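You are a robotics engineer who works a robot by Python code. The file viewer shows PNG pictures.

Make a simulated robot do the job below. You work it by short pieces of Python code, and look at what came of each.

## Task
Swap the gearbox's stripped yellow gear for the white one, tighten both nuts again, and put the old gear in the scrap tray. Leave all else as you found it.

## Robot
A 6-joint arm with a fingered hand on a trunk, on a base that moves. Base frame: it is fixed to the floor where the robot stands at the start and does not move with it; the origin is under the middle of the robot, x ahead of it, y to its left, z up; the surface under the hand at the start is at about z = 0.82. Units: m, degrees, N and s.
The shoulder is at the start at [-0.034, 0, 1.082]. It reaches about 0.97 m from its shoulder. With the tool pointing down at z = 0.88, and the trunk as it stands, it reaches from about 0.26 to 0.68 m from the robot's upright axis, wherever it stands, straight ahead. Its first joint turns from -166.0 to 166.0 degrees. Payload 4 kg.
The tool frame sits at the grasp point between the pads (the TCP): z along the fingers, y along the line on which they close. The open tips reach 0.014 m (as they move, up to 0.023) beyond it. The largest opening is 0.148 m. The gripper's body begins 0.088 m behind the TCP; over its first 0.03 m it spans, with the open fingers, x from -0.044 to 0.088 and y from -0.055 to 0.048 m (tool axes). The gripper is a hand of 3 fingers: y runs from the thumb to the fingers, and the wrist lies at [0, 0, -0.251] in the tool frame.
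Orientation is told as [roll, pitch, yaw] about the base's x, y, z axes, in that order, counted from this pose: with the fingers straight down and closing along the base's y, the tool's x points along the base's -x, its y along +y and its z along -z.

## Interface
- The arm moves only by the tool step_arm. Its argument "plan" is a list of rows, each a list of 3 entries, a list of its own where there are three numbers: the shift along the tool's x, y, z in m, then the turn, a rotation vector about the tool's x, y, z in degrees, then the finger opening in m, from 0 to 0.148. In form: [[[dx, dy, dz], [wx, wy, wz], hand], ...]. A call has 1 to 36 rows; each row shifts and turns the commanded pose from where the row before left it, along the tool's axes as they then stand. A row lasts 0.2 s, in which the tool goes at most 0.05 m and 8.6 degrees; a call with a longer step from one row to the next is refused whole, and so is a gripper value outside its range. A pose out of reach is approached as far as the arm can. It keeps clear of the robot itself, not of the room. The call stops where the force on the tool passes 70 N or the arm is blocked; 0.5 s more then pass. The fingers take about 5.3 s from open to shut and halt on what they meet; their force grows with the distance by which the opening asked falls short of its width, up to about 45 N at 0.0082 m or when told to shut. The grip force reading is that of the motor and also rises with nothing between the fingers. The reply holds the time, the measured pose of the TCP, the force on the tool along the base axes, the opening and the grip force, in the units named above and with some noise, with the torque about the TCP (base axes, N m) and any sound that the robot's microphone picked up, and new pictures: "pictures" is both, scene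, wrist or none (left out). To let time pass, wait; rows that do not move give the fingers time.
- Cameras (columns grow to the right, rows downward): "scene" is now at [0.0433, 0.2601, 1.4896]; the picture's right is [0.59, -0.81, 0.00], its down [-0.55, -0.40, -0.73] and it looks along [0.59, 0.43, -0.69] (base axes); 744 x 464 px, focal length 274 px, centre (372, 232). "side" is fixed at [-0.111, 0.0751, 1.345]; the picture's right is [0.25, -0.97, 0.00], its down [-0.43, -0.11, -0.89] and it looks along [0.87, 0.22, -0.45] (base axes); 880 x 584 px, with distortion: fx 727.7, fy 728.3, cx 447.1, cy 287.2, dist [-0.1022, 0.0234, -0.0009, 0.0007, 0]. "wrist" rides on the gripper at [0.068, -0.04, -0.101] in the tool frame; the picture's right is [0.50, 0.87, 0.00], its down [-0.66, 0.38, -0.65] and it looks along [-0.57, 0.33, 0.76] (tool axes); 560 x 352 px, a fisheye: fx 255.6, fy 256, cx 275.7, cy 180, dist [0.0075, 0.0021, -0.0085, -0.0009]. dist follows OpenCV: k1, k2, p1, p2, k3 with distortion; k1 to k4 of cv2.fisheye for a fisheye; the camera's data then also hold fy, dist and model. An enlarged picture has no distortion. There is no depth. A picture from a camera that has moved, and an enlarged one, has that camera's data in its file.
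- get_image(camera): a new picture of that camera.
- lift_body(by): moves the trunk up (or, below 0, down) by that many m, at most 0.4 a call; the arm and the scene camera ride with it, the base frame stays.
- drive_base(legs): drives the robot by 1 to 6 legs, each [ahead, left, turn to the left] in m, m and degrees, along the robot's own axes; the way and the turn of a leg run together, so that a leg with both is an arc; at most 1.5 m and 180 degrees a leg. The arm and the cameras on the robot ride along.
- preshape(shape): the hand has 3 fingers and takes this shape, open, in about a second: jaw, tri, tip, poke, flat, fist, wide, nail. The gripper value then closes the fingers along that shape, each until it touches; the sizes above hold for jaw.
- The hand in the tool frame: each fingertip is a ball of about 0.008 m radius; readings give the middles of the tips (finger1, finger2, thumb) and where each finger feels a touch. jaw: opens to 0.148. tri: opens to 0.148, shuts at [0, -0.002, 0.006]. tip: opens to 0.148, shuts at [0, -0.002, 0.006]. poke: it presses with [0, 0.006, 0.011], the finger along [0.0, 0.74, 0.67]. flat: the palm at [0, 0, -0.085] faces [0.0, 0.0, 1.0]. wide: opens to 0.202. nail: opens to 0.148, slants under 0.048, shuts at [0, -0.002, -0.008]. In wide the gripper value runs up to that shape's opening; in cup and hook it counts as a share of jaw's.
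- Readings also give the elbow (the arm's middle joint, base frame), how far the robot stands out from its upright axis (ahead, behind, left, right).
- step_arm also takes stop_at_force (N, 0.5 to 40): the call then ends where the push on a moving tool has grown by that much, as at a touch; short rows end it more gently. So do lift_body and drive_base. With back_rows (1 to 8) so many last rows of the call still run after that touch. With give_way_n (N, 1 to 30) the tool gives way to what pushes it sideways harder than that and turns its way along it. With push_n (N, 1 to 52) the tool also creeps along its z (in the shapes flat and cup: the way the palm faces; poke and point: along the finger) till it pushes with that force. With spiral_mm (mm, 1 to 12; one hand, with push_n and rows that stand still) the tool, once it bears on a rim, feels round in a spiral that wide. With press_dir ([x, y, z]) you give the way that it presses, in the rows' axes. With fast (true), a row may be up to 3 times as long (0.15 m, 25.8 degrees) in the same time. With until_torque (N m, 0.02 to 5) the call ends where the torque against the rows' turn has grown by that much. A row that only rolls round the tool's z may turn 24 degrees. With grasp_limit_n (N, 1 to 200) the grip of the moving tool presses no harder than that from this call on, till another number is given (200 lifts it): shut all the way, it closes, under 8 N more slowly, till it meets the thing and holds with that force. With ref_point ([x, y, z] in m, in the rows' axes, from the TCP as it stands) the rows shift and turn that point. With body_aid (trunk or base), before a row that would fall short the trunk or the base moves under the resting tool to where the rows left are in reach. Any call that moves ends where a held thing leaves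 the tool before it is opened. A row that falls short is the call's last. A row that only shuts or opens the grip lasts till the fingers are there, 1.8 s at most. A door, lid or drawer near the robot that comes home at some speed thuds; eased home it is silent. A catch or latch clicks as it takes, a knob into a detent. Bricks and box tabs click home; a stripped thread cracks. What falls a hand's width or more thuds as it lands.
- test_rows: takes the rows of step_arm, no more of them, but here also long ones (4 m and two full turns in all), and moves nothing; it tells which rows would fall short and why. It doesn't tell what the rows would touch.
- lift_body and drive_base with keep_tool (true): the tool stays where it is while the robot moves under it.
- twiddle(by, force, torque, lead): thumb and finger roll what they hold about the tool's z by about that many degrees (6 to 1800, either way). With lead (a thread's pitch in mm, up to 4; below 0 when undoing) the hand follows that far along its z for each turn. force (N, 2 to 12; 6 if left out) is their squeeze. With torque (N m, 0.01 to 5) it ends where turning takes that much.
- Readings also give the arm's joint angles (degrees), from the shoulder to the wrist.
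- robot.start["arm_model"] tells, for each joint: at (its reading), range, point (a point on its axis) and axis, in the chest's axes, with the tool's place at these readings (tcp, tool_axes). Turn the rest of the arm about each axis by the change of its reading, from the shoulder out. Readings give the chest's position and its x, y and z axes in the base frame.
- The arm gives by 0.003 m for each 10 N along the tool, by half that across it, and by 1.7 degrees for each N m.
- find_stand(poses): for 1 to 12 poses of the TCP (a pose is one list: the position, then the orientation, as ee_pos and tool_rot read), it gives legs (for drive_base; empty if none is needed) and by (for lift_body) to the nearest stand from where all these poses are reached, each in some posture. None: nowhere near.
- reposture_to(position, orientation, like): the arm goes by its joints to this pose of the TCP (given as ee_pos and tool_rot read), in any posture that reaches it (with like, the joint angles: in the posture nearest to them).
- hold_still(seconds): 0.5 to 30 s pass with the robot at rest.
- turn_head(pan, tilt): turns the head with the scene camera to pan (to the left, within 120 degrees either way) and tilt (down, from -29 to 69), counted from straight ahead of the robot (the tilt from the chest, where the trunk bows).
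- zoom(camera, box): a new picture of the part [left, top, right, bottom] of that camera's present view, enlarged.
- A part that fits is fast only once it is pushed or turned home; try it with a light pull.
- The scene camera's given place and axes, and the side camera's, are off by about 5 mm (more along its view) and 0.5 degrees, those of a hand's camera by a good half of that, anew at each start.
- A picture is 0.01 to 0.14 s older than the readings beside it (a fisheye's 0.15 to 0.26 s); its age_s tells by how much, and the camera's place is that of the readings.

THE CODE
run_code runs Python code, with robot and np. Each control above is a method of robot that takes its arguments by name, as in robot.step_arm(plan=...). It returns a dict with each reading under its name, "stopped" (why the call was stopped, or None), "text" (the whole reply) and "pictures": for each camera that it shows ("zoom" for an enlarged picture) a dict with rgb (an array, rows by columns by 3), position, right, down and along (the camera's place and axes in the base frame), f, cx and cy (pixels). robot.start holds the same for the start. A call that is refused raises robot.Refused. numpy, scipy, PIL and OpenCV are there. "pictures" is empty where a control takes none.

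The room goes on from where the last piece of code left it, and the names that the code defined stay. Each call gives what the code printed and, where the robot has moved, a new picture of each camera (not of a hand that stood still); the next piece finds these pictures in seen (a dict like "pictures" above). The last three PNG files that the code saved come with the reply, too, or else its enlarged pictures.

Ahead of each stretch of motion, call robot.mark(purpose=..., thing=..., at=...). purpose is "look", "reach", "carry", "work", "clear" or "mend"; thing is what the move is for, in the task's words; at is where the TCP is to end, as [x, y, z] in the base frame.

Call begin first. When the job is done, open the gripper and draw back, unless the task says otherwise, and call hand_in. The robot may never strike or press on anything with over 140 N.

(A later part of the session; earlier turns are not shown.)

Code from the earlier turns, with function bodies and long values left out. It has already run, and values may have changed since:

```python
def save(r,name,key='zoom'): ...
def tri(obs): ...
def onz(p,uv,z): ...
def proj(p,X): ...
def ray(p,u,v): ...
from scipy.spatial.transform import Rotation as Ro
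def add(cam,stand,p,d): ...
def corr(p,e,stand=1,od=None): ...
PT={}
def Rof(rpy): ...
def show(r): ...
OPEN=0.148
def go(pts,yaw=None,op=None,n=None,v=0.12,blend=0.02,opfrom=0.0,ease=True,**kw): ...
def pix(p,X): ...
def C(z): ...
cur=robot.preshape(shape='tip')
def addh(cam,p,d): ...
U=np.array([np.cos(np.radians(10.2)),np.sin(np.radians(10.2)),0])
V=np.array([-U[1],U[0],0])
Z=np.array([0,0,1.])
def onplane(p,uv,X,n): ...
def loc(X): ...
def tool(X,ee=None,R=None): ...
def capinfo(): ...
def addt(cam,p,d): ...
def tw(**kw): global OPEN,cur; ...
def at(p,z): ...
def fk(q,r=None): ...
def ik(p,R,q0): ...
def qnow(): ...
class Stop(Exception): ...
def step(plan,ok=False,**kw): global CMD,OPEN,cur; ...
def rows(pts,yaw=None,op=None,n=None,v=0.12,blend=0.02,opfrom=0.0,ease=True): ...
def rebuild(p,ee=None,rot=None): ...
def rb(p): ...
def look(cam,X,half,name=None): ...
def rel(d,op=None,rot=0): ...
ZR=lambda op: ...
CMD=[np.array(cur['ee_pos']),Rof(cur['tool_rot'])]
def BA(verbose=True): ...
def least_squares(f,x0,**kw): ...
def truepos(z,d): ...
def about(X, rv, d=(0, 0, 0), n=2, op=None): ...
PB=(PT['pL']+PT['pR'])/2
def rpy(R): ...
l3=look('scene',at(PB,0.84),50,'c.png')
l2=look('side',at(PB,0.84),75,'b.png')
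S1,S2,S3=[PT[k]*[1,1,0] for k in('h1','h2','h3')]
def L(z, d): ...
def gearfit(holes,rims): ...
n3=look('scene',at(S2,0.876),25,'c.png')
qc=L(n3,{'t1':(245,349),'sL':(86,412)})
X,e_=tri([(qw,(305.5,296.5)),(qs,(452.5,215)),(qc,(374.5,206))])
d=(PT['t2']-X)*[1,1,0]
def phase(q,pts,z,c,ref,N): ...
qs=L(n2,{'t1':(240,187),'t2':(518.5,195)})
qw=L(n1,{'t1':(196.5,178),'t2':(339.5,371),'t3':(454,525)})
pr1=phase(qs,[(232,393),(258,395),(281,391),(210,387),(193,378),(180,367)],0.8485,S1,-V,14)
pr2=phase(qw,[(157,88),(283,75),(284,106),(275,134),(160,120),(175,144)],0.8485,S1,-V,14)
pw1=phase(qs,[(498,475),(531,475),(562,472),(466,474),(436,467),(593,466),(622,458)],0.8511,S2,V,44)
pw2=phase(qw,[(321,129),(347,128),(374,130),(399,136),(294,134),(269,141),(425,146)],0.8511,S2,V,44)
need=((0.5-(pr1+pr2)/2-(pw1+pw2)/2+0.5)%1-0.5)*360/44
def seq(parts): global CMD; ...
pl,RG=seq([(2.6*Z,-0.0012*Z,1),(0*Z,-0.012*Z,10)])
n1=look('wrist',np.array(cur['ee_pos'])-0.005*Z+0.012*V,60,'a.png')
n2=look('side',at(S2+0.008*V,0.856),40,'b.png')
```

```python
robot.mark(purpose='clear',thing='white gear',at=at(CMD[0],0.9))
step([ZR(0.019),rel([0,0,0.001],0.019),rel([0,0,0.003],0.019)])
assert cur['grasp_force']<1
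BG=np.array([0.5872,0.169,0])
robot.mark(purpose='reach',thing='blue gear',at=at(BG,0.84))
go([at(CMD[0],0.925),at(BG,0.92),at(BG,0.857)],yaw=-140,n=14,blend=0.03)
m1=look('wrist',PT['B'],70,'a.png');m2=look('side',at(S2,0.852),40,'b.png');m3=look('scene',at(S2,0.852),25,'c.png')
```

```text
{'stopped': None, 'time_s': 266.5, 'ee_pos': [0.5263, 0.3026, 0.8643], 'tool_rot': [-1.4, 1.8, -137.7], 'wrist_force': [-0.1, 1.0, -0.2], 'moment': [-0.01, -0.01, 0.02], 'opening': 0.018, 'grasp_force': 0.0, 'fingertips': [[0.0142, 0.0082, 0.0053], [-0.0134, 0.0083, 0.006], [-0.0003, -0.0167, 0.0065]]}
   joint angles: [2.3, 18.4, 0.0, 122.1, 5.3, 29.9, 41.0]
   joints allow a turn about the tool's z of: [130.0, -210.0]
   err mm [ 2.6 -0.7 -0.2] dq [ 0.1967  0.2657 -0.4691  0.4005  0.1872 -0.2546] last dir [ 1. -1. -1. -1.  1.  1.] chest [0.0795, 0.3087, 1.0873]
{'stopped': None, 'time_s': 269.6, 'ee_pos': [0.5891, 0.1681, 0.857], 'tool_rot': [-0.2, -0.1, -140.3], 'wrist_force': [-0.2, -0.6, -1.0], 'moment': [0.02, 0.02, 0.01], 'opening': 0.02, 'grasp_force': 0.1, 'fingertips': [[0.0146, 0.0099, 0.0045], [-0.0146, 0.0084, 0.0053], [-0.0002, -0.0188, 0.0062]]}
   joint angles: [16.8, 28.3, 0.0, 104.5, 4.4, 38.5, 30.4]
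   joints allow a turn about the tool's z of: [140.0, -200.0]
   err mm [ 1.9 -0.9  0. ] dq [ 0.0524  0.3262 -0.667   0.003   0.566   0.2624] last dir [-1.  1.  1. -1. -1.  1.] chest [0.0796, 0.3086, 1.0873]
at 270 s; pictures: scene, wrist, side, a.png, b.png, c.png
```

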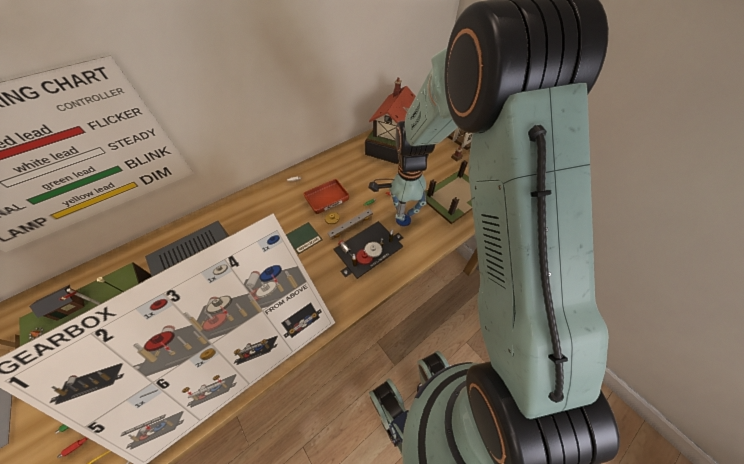

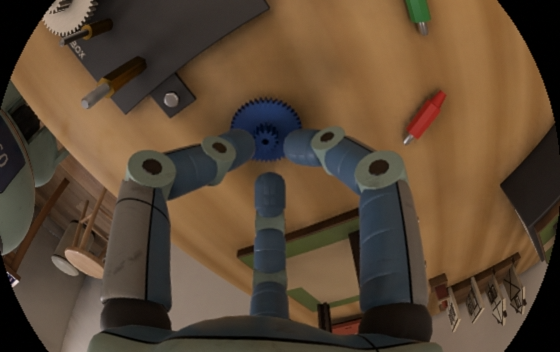

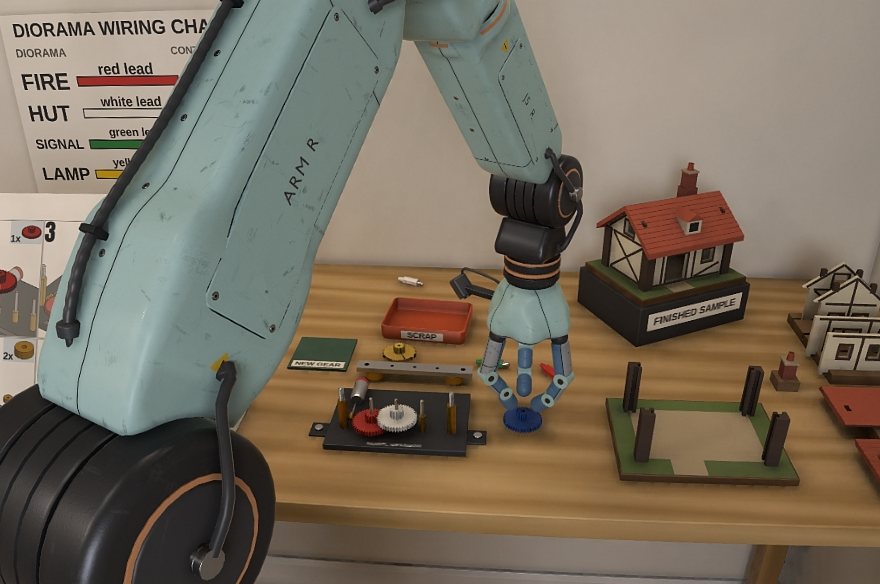

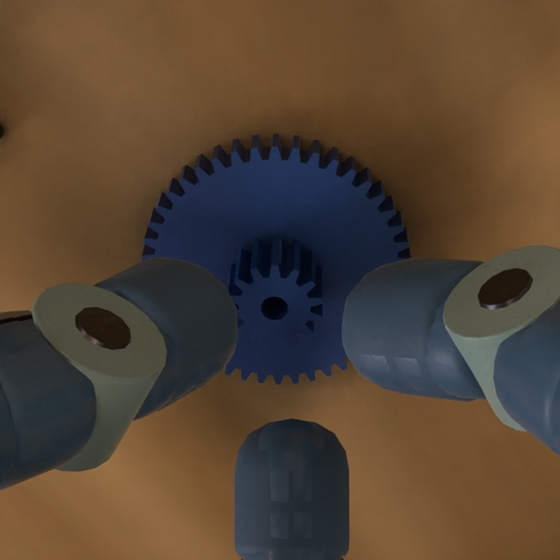

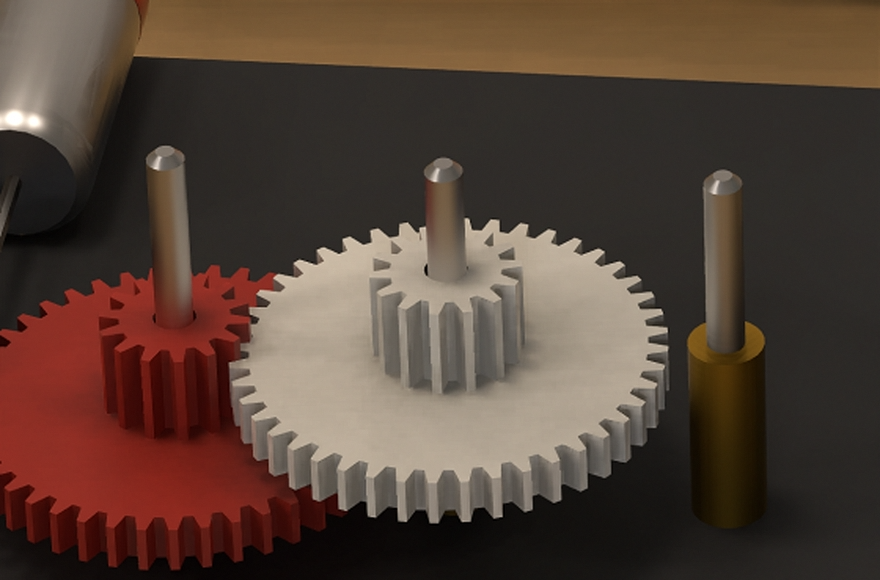

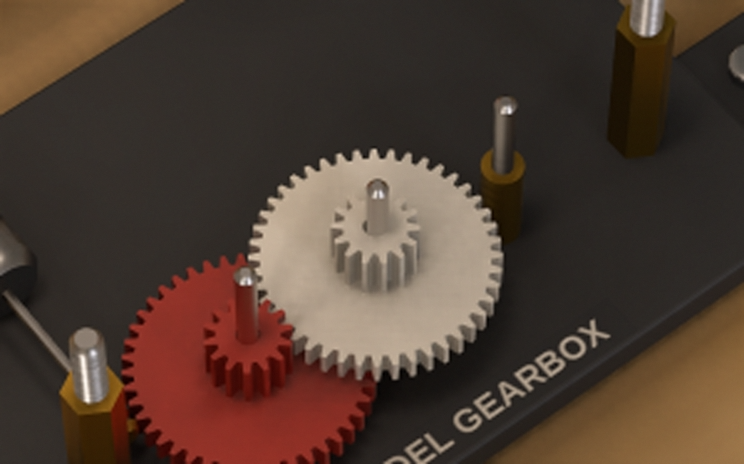

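```python
qs=L(m2,{'t1':(165,151),'t2':(443,163),'t3':(722.5,175)})
PWP=phase(qs,[(435,311),(468,311),(402,306),(379,296),(497,301),(516,286),(520,268),(371,282)],0.856,S2,-V,14)
X=onz(C(m1),(274.5,307.5),0.8348);d=(X-np.array(cur['ee_pos']))*[1,1,0];print(X,d)
T=CMD[0]+0.9*d
pl=rows([at(T,0.850),at(T,0.843)],yaw=-140,n=4,ease=False)+[[[0,0,0.001],[0,0,0],OPEN]]*8
step(pl,stop_at_force=1.5,ok=True)
CMD[1]=Rof([0,0,-140])
m1=look('wrist',PT['B'],70,'a.png');m2=look('side',PT['B'],40,'b.png')
```

```text
side shift [ 0.1587  0.1623 -0.3354] res 0.08979770602577447
r [0.0079 0.0083 0.0082 0.0085 0.0082 0.0081 0.0076 0.0083] phase 0.33 coh 0.34
[0.587  0.1699 0.8348] [-0.0021  0.0018 -0.    ]
{'stopped': "stopped in row 10: the force on the tool changed by as much as was asked; the commanded pose now lies on the row's line, as far along as the tool got", 'time_s': 272.2, 'ee_pos': [0.5872, 0.1701, 0.8401], 'tool_rot': [-0.1, 0.0, -140.3], 'wrist_force': [1.4, -0.2, 0.3], 'moment': [-0.02, 0.02, 0.05], 'opening': 0.0204, 'grasp_force': 0.1, 'fingertips': [[0.0146, 0.0099, 0.0045], [-0.015, 0.0082, 0.0066], [-0.0002, -0.0188, 0.0062]]}
   touch: [-, [-0.0124, 0.0112, 0.015], -]
   joint angles: [16.6, 30.0, 0.0, 105.2, 4.6, 36.1, 30.3]
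   joints allow a turn about the tool's z of: [140.0, -200.0]
   stopped in row 10: the force on the tool changed by as much as was asked; the commanded pose now lies on the row's line, as far along as the tool got
at 272 s; pictures: scene, wrist, side, a.png, b.png
```

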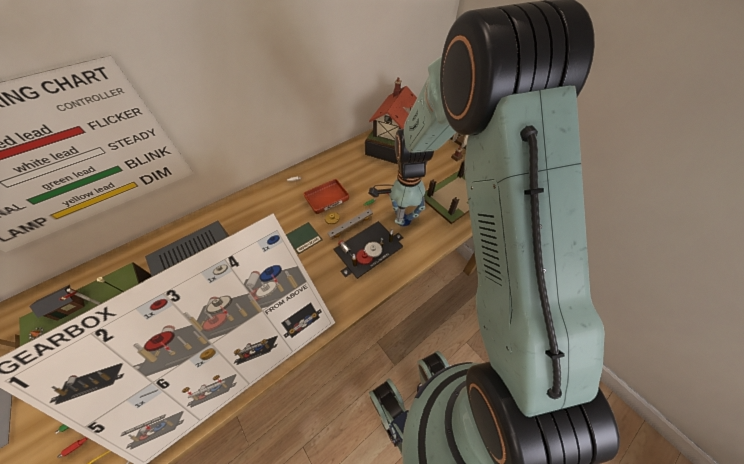

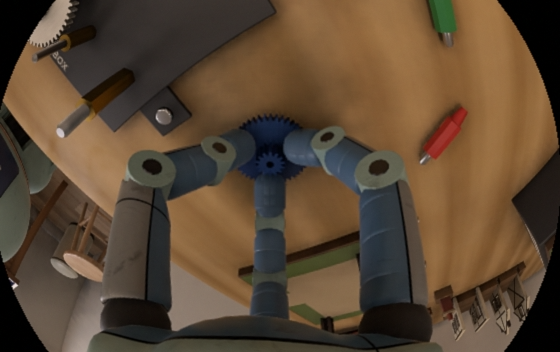

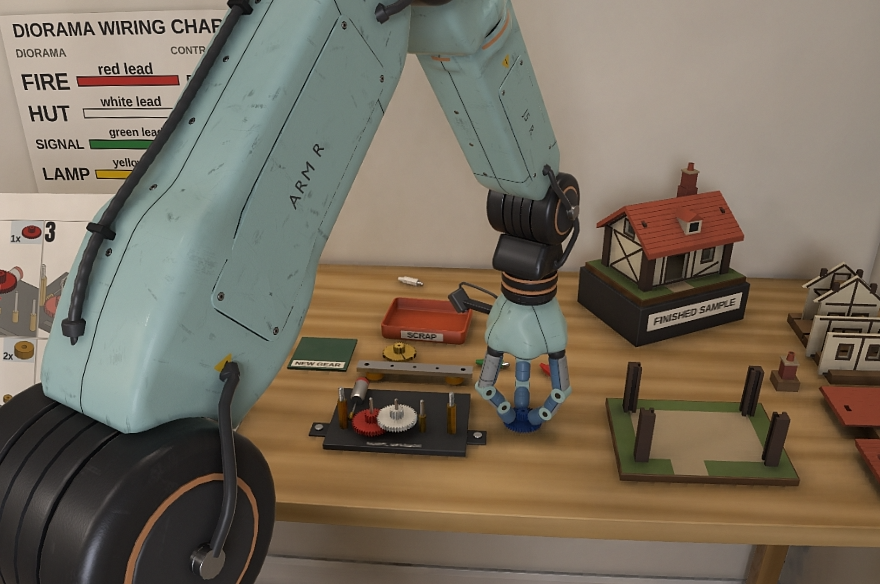

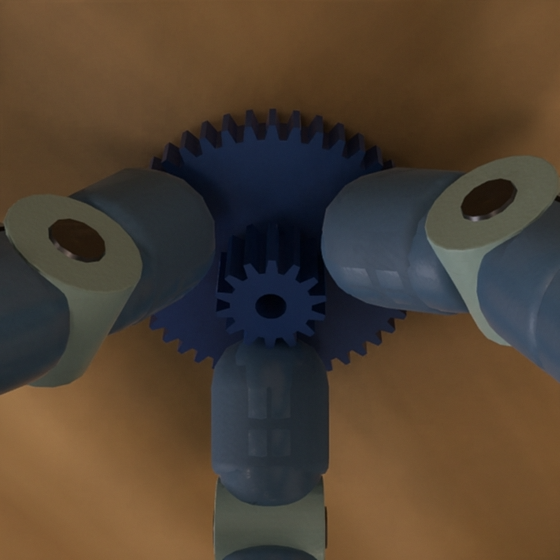

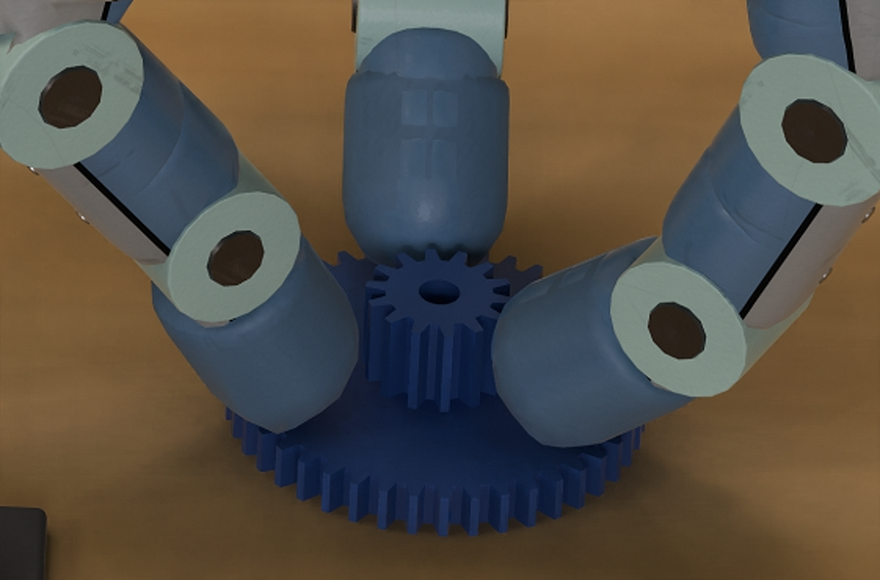

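```python
step([rel([0,0,-0.0003],0.0),ZR(0.0),ZR(0.0),ZR(0.0)],grasp_limit_n=8)
assert cur['grasp_force']>4 and cur['opening']>0.006
robot.mark(purpose='carry',thing='blue gear',at=at(S3,0.869))
go([at(CMD[0],0.927),at(S3,0.927),at(S3,0.8935)],n=16,blend=0.025)
n1=look('wrist',np.array(cur['ee_pos'])-0.005*Z,70,'a.png');n2=look('side',at(S3,0.876),40,'b.png');n3=look('scene',at(S3,0.876),25,'c.png')
```

```text
{'stopped': None, 'time_s': 273.9, 'ee_pos': [0.5871, 0.17, 0.8397], 'tool_rot': [-0.1, 0.0, -140.3], 'wrist_force': [0.3, 0.2, 2.2], 'moment': [-0.01, 0.03, 0.01], 'opening': 0.0106, 'grasp_force': 7.6, 'fingertips': [[0.0102, 0.006, 0.0048], [-0.0105, 0.0059, 0.0056], [0.0005, -0.0123, 0.0052]]}
   mean force: [0.0, -0.46, 1.55]
   touch: [[0.0058, 0.0045, 0.005], [-0.006, 0.0024, 0.006], [0.0008, -0.0067, 0.0068]]
   joint angles: [16.6, 30.1, 0.0, 105.2, 4.6, 36.1, 30.3]
   joints allow a turn about the tool's z of: [140.0, -200.0]
   err mm [-0.1 -0.1 -0.1] dq [ 0.0425  0.0433 -0.0638  0.0951  0.1092  0.182 ] last dir [0. 0. 0. 0. 0. 0.] chest [0.0795, 0.3086, 1.0873]
{'stopped': None, 'time_s': 277.4, 'ee_pos': [0.5309, 0.2761, 0.8925], 'tool_rot': [-0.2, -0.1, -140.3], 'wrist_force': [1.0, 0.1, -0.2], 'moment': [-0.01, 0.02, 0.01], 'opening': 0.0109, 'grasp_force': 7.7, 'fingertips': [[0.0102, 0.006, 0.0048], [-0.0105, 0.0059, 0.0056], [0.0005, -0.0123, 0.0052]]}
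   touch: [[0.006, 0.0037, 0.0055], [-0.0046, 0.0026, 0.0053], [-0.0001, -0.0072, 0.006]]
   joint angles: [4.8, 16.0, 0.0, 119.6, 1.4, 35.3, 44.5]
   joints allow a turn about the tool's z of: [130.0, -210.0]
   err mm [-0.1332  0.5917 -1.    ] dq [-0.0383  0.1982 -0.1166  0.1119  0.1305  0.2453] last dir [-1.  1.  1.  1. -1. -1.] chest [0.0796, 0.3087, 1.0873]
at 277 s; pictures: scene, wrist, side, a.png, b.png, c.png
```

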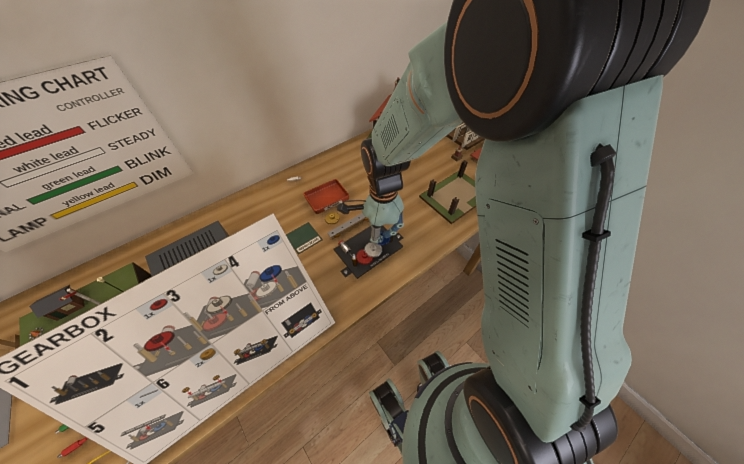

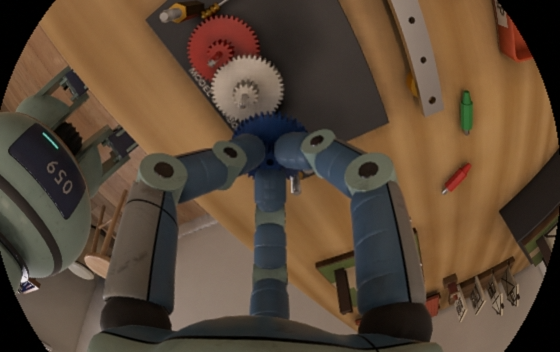

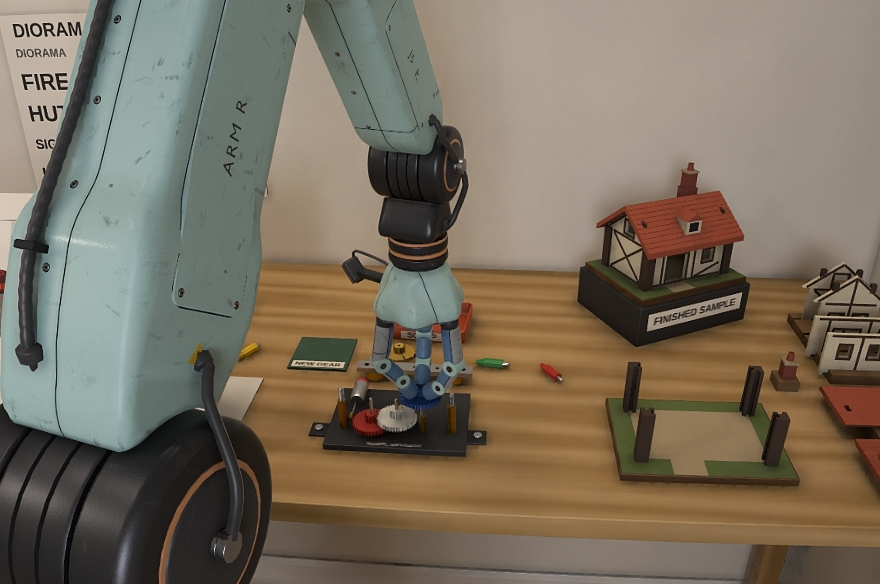

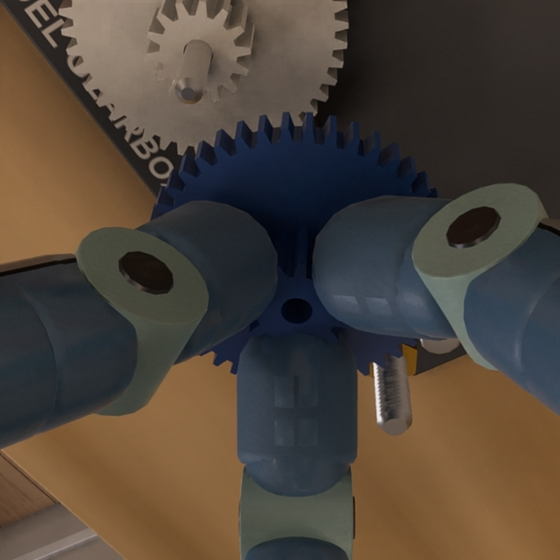

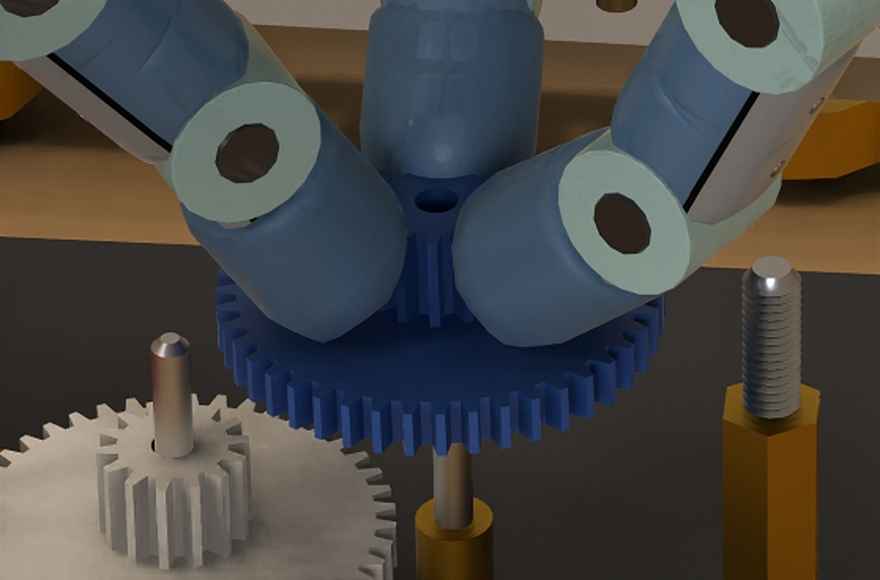

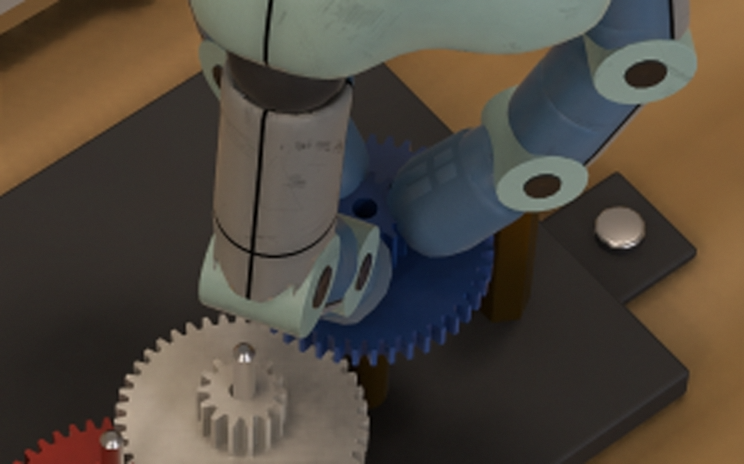

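```python
qw=L(n1,{'t2':(189,92),'sR':(395.5,427)});qs=L(n2,{'t2':(170,338),'sR':(771,267)});qc=L(n3,{'t2':(243.5,349),'t1':(111,437.5)})
sp=[(409,456),(442,456),(473,453),(377,453),(348,447),(319,439),(294,429),(271,416),(504,449),(534,441),(562,432),(587,420),(609,406),(628,390)]
wp=[(286,112),(309,112),(333,115),(356,121),(377,130),(396,142),(263,115),(241,121),(221,129),(202,141)]
Gb,Gn=gearfit([(qw,(296.5,310.5)),(qs,(436,200.5)),(qc,(365,208))],[(qs,.015,sp),(qw,.015,wp),(qc,.015,[(374,364),(356,364),(338,362),(392,362),(410,358),(428,351),(443,341),(457,330),(470,316),(481,300)])])
print(PT['t3']-Gb)
pb1=phase(qs,sp,Gb[2],Gb,V,44);pb2=phase(qw,wp,Gb[2],Gb,V,44)
tp_=[(248,52),(244,71),(234,88),(215,100),(168,94),(153,78),(147,56),(150,35),(163,17),(243,32)]
cw=onz(qw,(198.5,53),0.856)
for N in (13,14,15): phase(qw,tp_,0.856,cw,-V,N);phase(qs,[(165,486),(198,486),(133,481),(108,470),(227,477),(245,461)],0.856,onz(qs,(173,446),0.856),-V,N)
```

```text
wrist shift [ 0.3132  0.9741 -0.1059] res 0.14815685678631804
side shift [-0.3649 -0.1046  0.0571] res 0.05084539711416365
scene shift [ 0.1575 -0.1698 -0.4767] res 0.13697049183574017
top [0.5314 0.2766 0.8874] lean deg [-1.009  -0.5958] r 0.02291344761068368 bottom [0.5317 0.2768 0.8724] rms 1.5296036741588177 [0.7, 0.4, 0.5]
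[-0.0008 -0.0013 -0.0033]
r [0.0241 0.024  0.0239 0.0241 0.024  0.024  0.0239 0.0238 0.024  0.0238 0.0239 0.0237 0.0235 0.0234] phase -0.24 coh 0.16
r [0.0222 0.0222 0.0223 0.0224 0.0225 0.0226 0.0222 0.0222 0.0222 0.0222] phase -0.27 coh 0.86
r [0.0075 0.0073 0.0075 0.0078 0.0084 0.0083 0.0078 0.0075 0.0072 0.0076] phase -0.46 coh 0.08
r [0.0069 0.0076 0.0071 0.0077 0.008  0.0081] phase -0.27 coh 0.73
r [0.0075 0.0073 0.0075 0.0078 0.0084 0.0083 0.0078 0.0075 0.0072 0.0076] phase 0.42 coh 0.92
r [0.0069 0.0076 0.0071 0.0077 0.008  0.0081] phase 0.5 coh 0.93
r [0.0075 0.0073 0.0075 0.0078 0.0084 0.0083 0.0078 0.0075 0.0072 0.0076] phase 0.3 coh 0.29
r [0.0069 0.0076 0.0071 0.0077 0.008  0.0081] phase 0.3 coh 0.63
at 277 s; pictures: none, as the robot has not moved
```

```python
qs=C(n2);qs['position']=qs['position']+np.array([0.13,0.12,-0.27])*1e-3
hw,hs,hc=(qw,(296.5,310.5)),(qs,(436,200.5)),(qc,(365,208))
for ob in ([hw,hs],[hs,hc],[hw,hc],[hw,hs,hc]): print(tri(ob))
qm=L(m3,{'t1':(245,274),'t2':(377,184),'t3':(505.5,102)})
print('t3',tri([(qm,(505.5,102)),(L(m2 if False else l2,{'t1':(187.5,478),'t2':(336.5,485)}),(487.5,491))]))
print('sR',tri([(qs,(771,267)),(L(l3,{'t2':(546,400),'t3':(610,357)}),(682.5,292))]),PT['sR'])
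hb=onz(qs,(436,200.5),0.8874);pb1=phase(qs,sp,0.8724,hb,V,44)
hb=onz(qw,(296.5,310.5),0.8874);pb2=phase(qw,wp,0.8724,hb,V,44)
```

```text
(array([0.5312, 0.2763, 0.8874]), [0.5, 0.5])
(array([0.5319, 0.2769, 0.8867]), [0.1, 0.1])
(array([0.5315, 0.2768, 0.888 ]), [0.5, 0.5])
(array([0.5314, 0.2766, 0.8874]), [0.7, 0.4, 0.5])
scene shift [ 0.0259 -0.0398 -0.4011] res 0.31389415147943267
side shift [-0.1893  0.0346  0.0143] res 0.10860058822220418
t3 (array([0.5309, 0.2755, 0.869 ]), [0.0, 0.0])
scene shift [ 0.1552 -0.0545 -0.0417] res 0.1526921597513938
sR (array([0.537 , 0.2431, 0.8808]), [0.0, 0.0]) [0.5364 0.2427 0.8811]
r [0.0231 0.023  0.0229 0.0231 0.023  0.0231 0.0231 0.023  0.023  0.0229 0.023  0.023  0.0229 0.0228] phase -0.16 coh 0.83
r [0.0232 0.0232 0.0233 0.0234 0.0234 0.0234 0.0232 0.0231 0.0232 0.0231] phase -0.25 coh 0.96
at 277 s; pictures: none, as the robot has not moved
```

```python
PT['sR']=np.array([0.5368,0.2429,0.881])
pl,RG=seq([(2.0*Z,np.array([-0.0006,-0.0011,-0.0012]),2),(0*Z,-0.005*Z,5),(0*Z,-0.010*Z,5),(0*Z,-0.0108*Z,9)])
step(pl,stop_at_force=3,ok=True);CMD[1]=RG
n1=look('wrist',np.array(cur['ee_pos'])-0.005*Z+0.012*V,60,'a.png');n2=look('side',at(S3,0.8635),40,'b.png')
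```

```text
{'stopped': "stopped in row 21: the force on the tool changed by as much as was asked; the commanded pose now lies on the row's line, as far along as the tool got", 'time_s': 282.2, 'ee_pos': [0.5308, 0.2758, 0.8683], 'tool_rot': [-0.2, -0.2, -138.3], 'wrist_force': [0.9, -0.3, 0.7], 'moment': [0.0, -0.01, -0.02], 'opening': 0.0115, 'grasp_force': 8.1, 'fingertips': [[0.0102, 0.006, 0.0048], [-0.0105, 0.0059, 0.0056], [0.0005, -0.0123, 0.0052]]}
   touch: [[0.0063, 0.003, 0.0045], [-0.0059, 0.0031, 0.0062], [0.0016, -0.0067, 0.0056]]
   joint angles: [4.9, 18.8, 0.0, 120.4, 1.6, 31.7, 42.3]
   joints allow a turn about the tool's z of: [130.0, -210.0]
   stopped in row 21: the force on the tool changed by as much as was asked; the commanded pose now lies on the row's line, as far along as the tool got
at 282 s; pictures: scene, wrist, side, a.png, b.png
```

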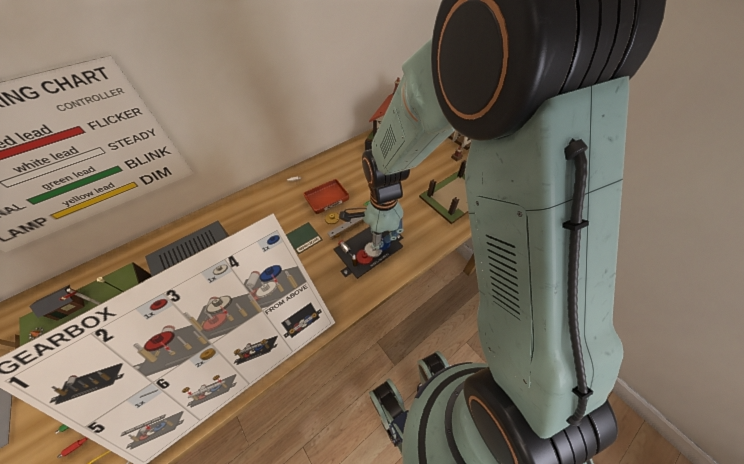

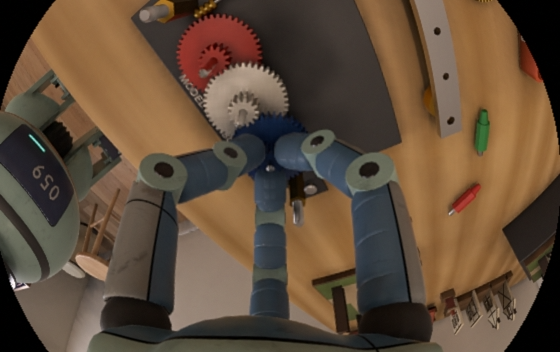

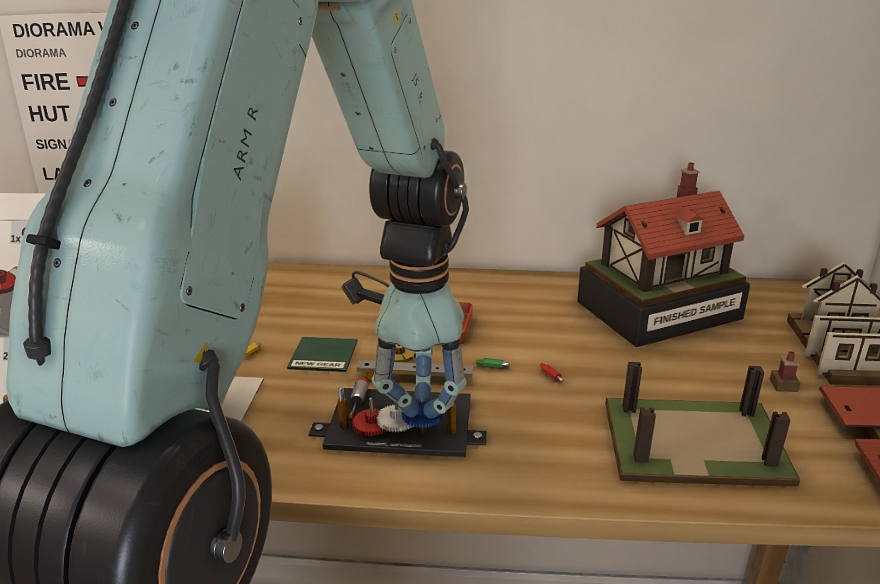

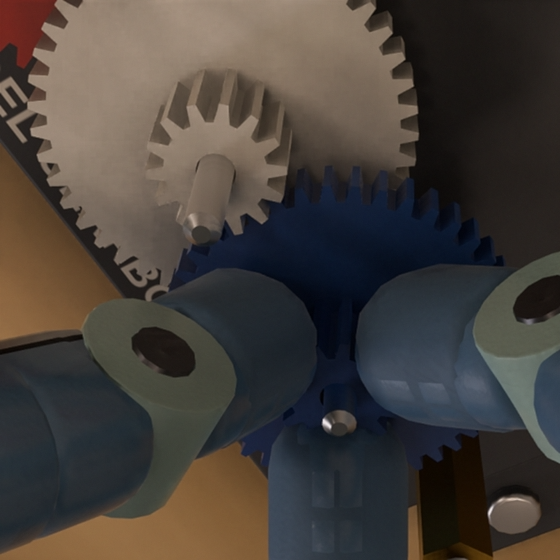

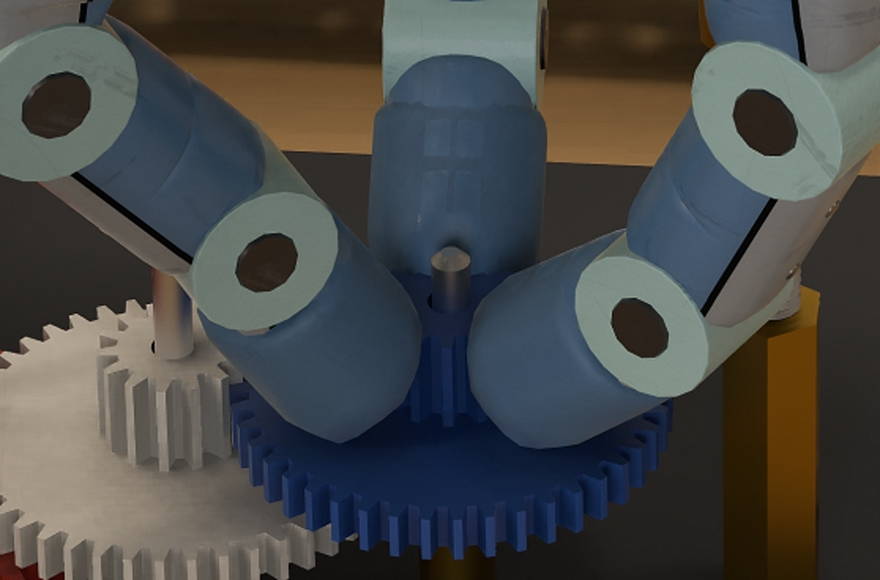

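```python
robot.mark(purpose='clear',thing='blue gear',at=at(CMD[0],0.9))
step([ZR(0.019),rel([0,0,0.001],0.019),rel([0,0,0.003],0.019)])
assert cur['grasp_force']<1
BC=np.array([0.6402,0.3176,0]);GB2=BC+0.0053*U
robot.mark(purpose='reach',thing='gearbox top bar',at=at(GB2,0.8415))
go([at(CMD[0],0.922),at(GB2,0.905),at(GB2,0.860)],yaw=-81.1,op=0.048,opfrom=0.3,n=14,blend=0.025)
l1=look('wrist',at(BC,0.8388),130,'a.png');l2=look('side',at(PB,0.84),75,'b.png');l3=look('scene',at(PB,0.84),50,'c.png')
```

```text
{'stopped': None, 'time_s': 283.7, 'ee_pos': [0.5296, 0.2747, 0.8712], 'tool_rot': [-0.2, -0.2, -138.3], 'wrist_force': [-0.5, -0.3, 0.1], 'moment': [-0.01, -0.02, -0.03], 'opening': 0.0187, 'grasp_force': 0.1, 'fingertips': [[0.0139, 0.0083, 0.0056], [-0.0134, 0.0084, 0.0053], [-0.0005, -0.0168, 0.0061]]}
   joint angles: [4.9, 18.4, 0.0, 120.3, 1.6, 32.3, 42.3]
   joints allow a turn about the tool's z of: [130.0, -210.0]
   err mm [-1.2 -1.1 -1.1] dq [ 0.1603  0.1539 -0.0046  0.0306  0.136   0.1142] last dir [ 1. -1. -1. -1.  1.  1.] chest [0.0796, 0.3087, 1.0873]
{'stopped': None, 'time_s': 286.8, 'ee_pos': [0.6449, 0.3191, 0.8588], 'tool_rot': [-0.2, 0.0, -81.4], 'wrist_force': [0.0, -0.1, 0.3], 'moment': [-0.01, -0.04, 0.0], 'opening': 0.0473, 'grasp_force': 0.1, 'fingertips': [[0.0268, 0.016, 0.0064], [-0.0276, 0.0161, 0.0056], [-0.0009, -0.0321, 0.0061]]}
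   joint angles: [-0.8, 31.7, 0.0, 96.4, -0.3, 42.7, -7.4]
   joints allow a turn about the tool's z of: [180.0, -160.0]
   err mm [-0.5162  0.5615 -1.2   ] dq [-0.0745  0.163  -0.0707 -0.0561  0.1064  0.4151] last dir [ 1.  1.  1. -1. -1. -1.] chest [0.0796, 0.3087, 1.0873]
at 287 s; pictures: scene, wrist, side, a.png, b.png, c.png
```

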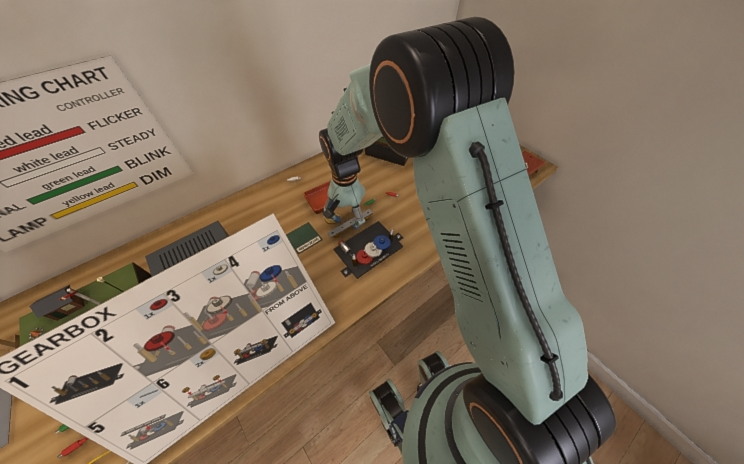

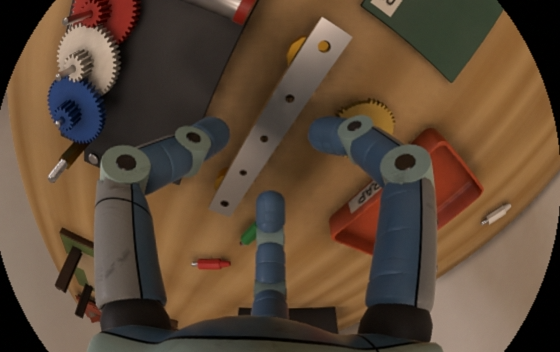

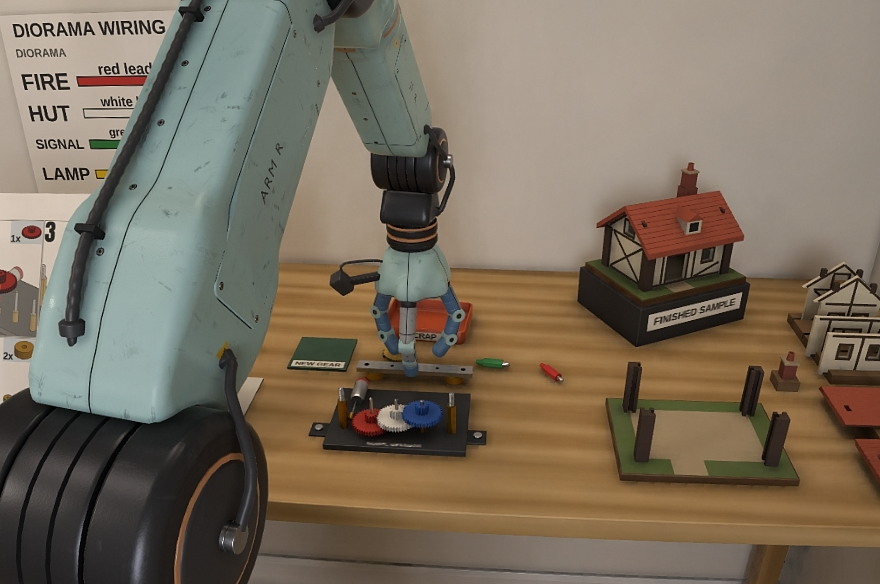

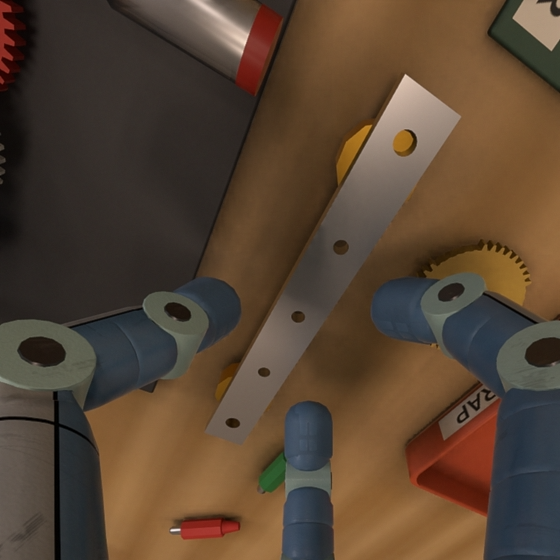

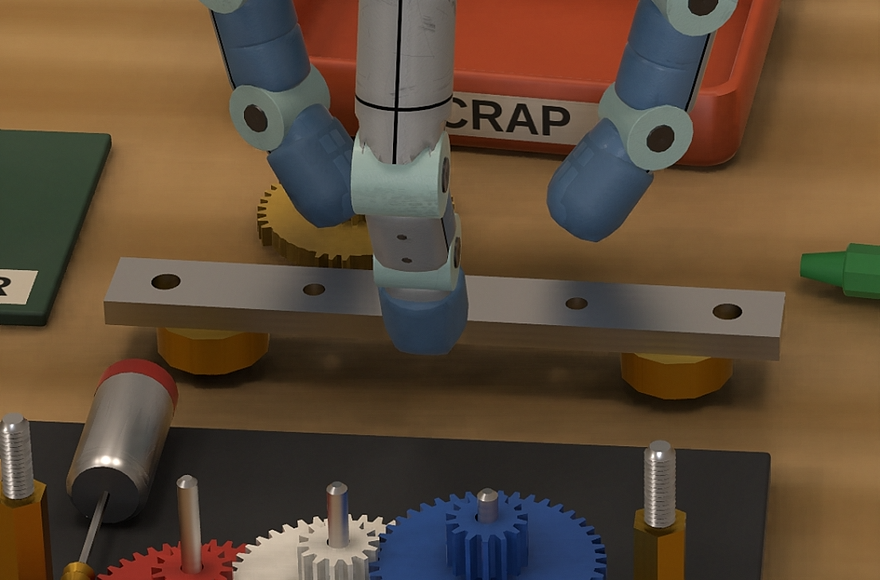

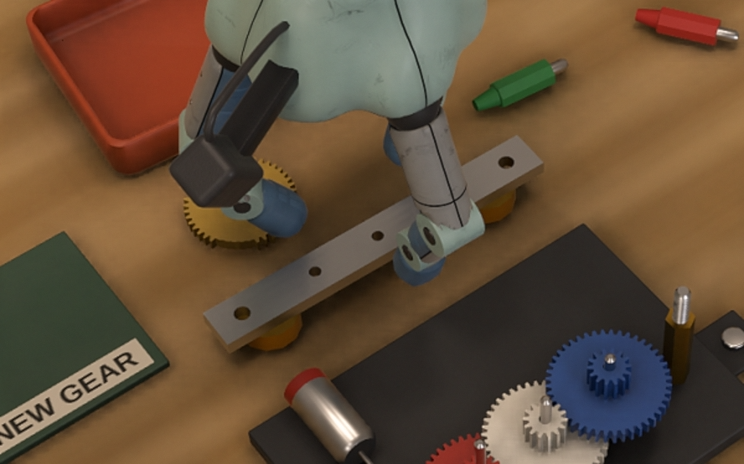

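```python
qs=L(l2,{'t1':(187.5,478),'t2':(336.5,485),'t3':(487.5,491)});qc=L(l3,{'t1':(480.5,443),'t2':(546,400),'t3':(610,357)})
for n,a,b in (('kL',(166,281.5),(242,313.5)),('k1',(313.5,289.5),(315,271.5)),('kR',(727.5,311.5),(506,162))):
    PT[n],e_=tri([(qs,a),(qc,b)]);print(n,PT[n],e_)
PT['k2']=(PT['kL']+PT['kR'])/2;PT['k3']=2*PT['k2']-PT['k1']
dd=PT['kL']-PT['kR'];ang=np.degrees(np.arctan2(-dd[0],dd[1]));print(ang)
tp=truepos(l1,{'kL':(405,143),'k1':(340.5,247),'k2':(298,316.5),'k3':(264.5,372),'kR':(233,422.5)})
want=PT['k2']+0.0053*U+0.0024*Z;d=want-tp;print(d)
go([CMD[0]+d],yaw=-90+ang+0.2,n=5,stop_at_force=2)
l1=look('wrist',at(BC,0.8388),130,'a.png');l2=look('side',at(PB,0.84),75,'b.png')
```

```text
side shift [-0.0927  0.0822 -0.0374] res 0.1269271283631279
scene shift [-0.0545  0.0563  0.3229] res 0.16032297692031602
kL [0.6309 0.3797 0.8385] [0.1, 0.1]
k1 [0.6362 0.3471 0.8384] [0.2, 0.2]
kR [0.651  0.2569 0.838 ] [0.3, 0.3]
9.262270630292468
true pos [0.6451 0.3182 0.8608] d [ 0.1813 -0.8557  2.0397] [ 0.0392  0.0106 -0.3018] res 0.3101366494008147
[ 0.0011  0.001  -0.0202]
{'stopped': None, 'time_s': 288.3, 'ee_pos': [0.6464, 0.3182, 0.84], 'tool_rot': [-0.2, -0.1, -81.0], 'wrist_force': [-1.3, -0.3, 0.1], 'moment': [-0.01, -0.03, -0.03], 'opening': 0.0473, 'grasp_force': 0.1, 'fingertips': [[0.0268, 0.016, 0.0064], [-0.0276, 0.0161, 0.0056], [-0.0009, -0.0321, 0.0061]]}
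   joint angles: [-0.8, 33.8, 0.0, 96.3, -0.3, 40.7, -7.8]
   joints allow a turn about the tool's z of: [180.0, -160.0]
   err mm [-0.1072 -1.3183  0.2044] dq [ 0.0825  0.0536 -0.1602 -0.172   0.2911  0.5113] last dir [-1.  1. -1. -1. -1. -1.] chest [0.0795, 0.3086, 1.0873]
at 288 s; pictures: scene, wrist, side, a.png, b.png
```

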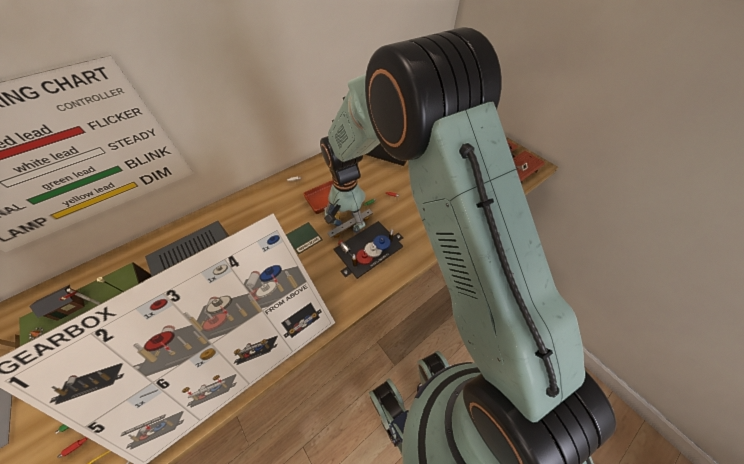

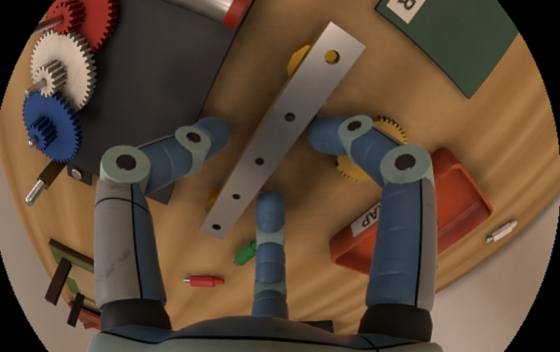

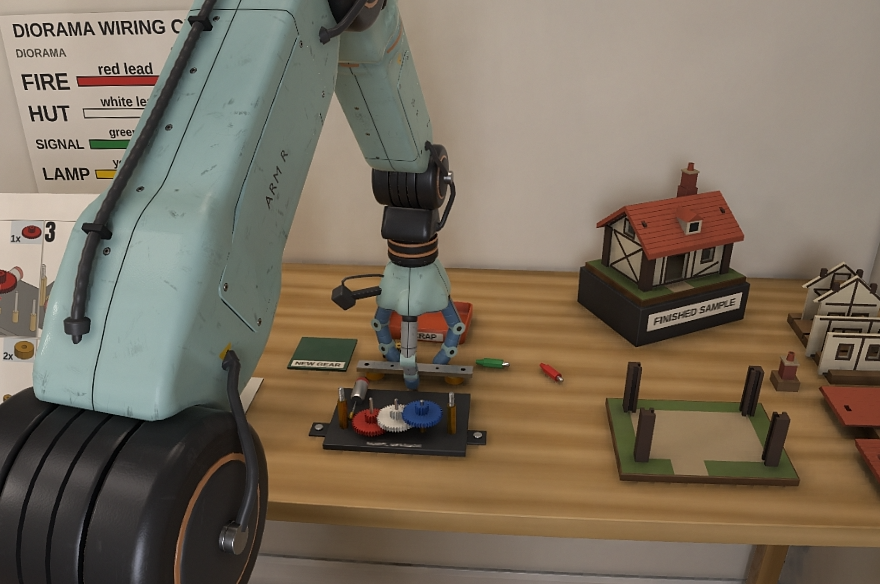

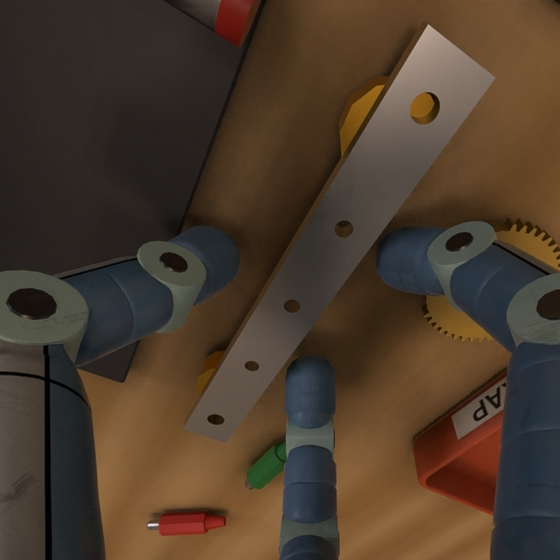

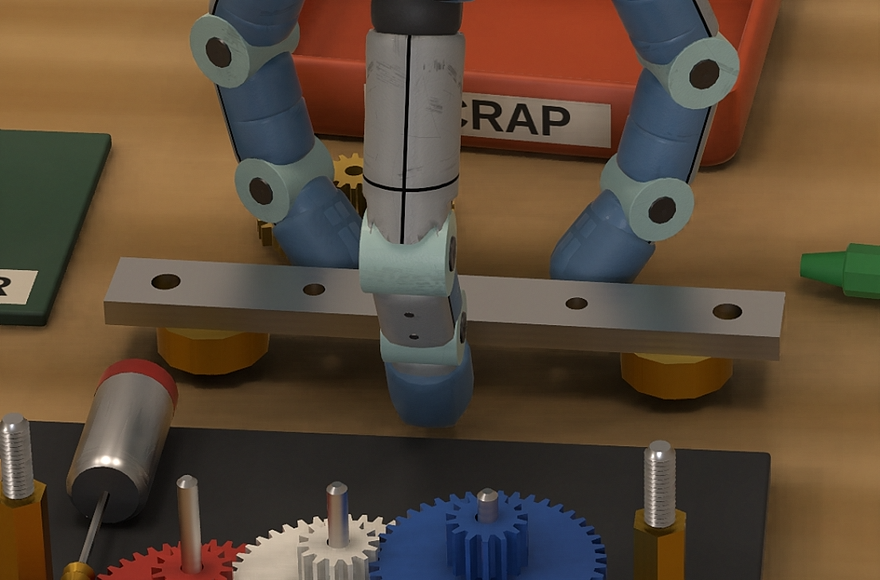

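```python
tp=truepos(l1,{'kL':(425,108),'k1':(344,229),'k2':(291.5,306),'k3':(252,366),'kR':(215.5,419.5)})
d=want-tp;print(d)
assert np.linalg.norm(d)<0.003
step([rel(d,0.0),ZR(0.0),ZR(0.0),ZR(0.0)],grasp_limit_n=11)
l1=look('wrist',at(BC,0.8388),130,'a.png');l2=look('side',at(PB,0.84),75,'b.png');l3=look('scene',at(PB,0.84),50,'c.png')
```

```text
true pos [0.6465 0.3188 0.8382] d [ 0.1375  0.6055 -1.8026] [ 0.0789  0.0094 -0.0394] res 0.2210640464572658
[-0.0004  0.0004  0.0024]
{'stopped': None, 'time_s': 289.6, 'ee_pos': [0.6449, 0.3174, 0.8419], 'tool_rot': [-0.2, -0.1, -81.0], 'wrist_force': [0.5, 0.0, -0.2], 'moment': [0.0, -0.04, 0.02], 'opening': 0.0253, 'grasp_force': 3.8, 'fingertips': [[0.0199, 0.0114, 0.0063], [-0.0176, 0.0105, 0.0069], [-0.0003, -0.0208, 0.0061]]}
   mean force: [0.17, 0.3, -0.19]
   touch: [-, [-0.0173, 0.0041, 0.0073], [0.0001, -0.0135, 0.0069]]
   joint angles: [-0.8, 33.5, 0.0, 96.5, -0.3, 40.7, -7.8]
   joints allow a turn about the tool's z of: [180.0, -160.0]
   err mm [-1.2419 -2.5368 -0.3335] dq [ 0.2127 -0.0195  0.1158 -0.1407  0.0877  0.3595] last dir [0. 0. 0. 0. 0. 0.] chest [0.0796, 0.3086, 1.0873]
at 290 s; pictures: scene, wrist, side, a.png, b.png, c.png
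```

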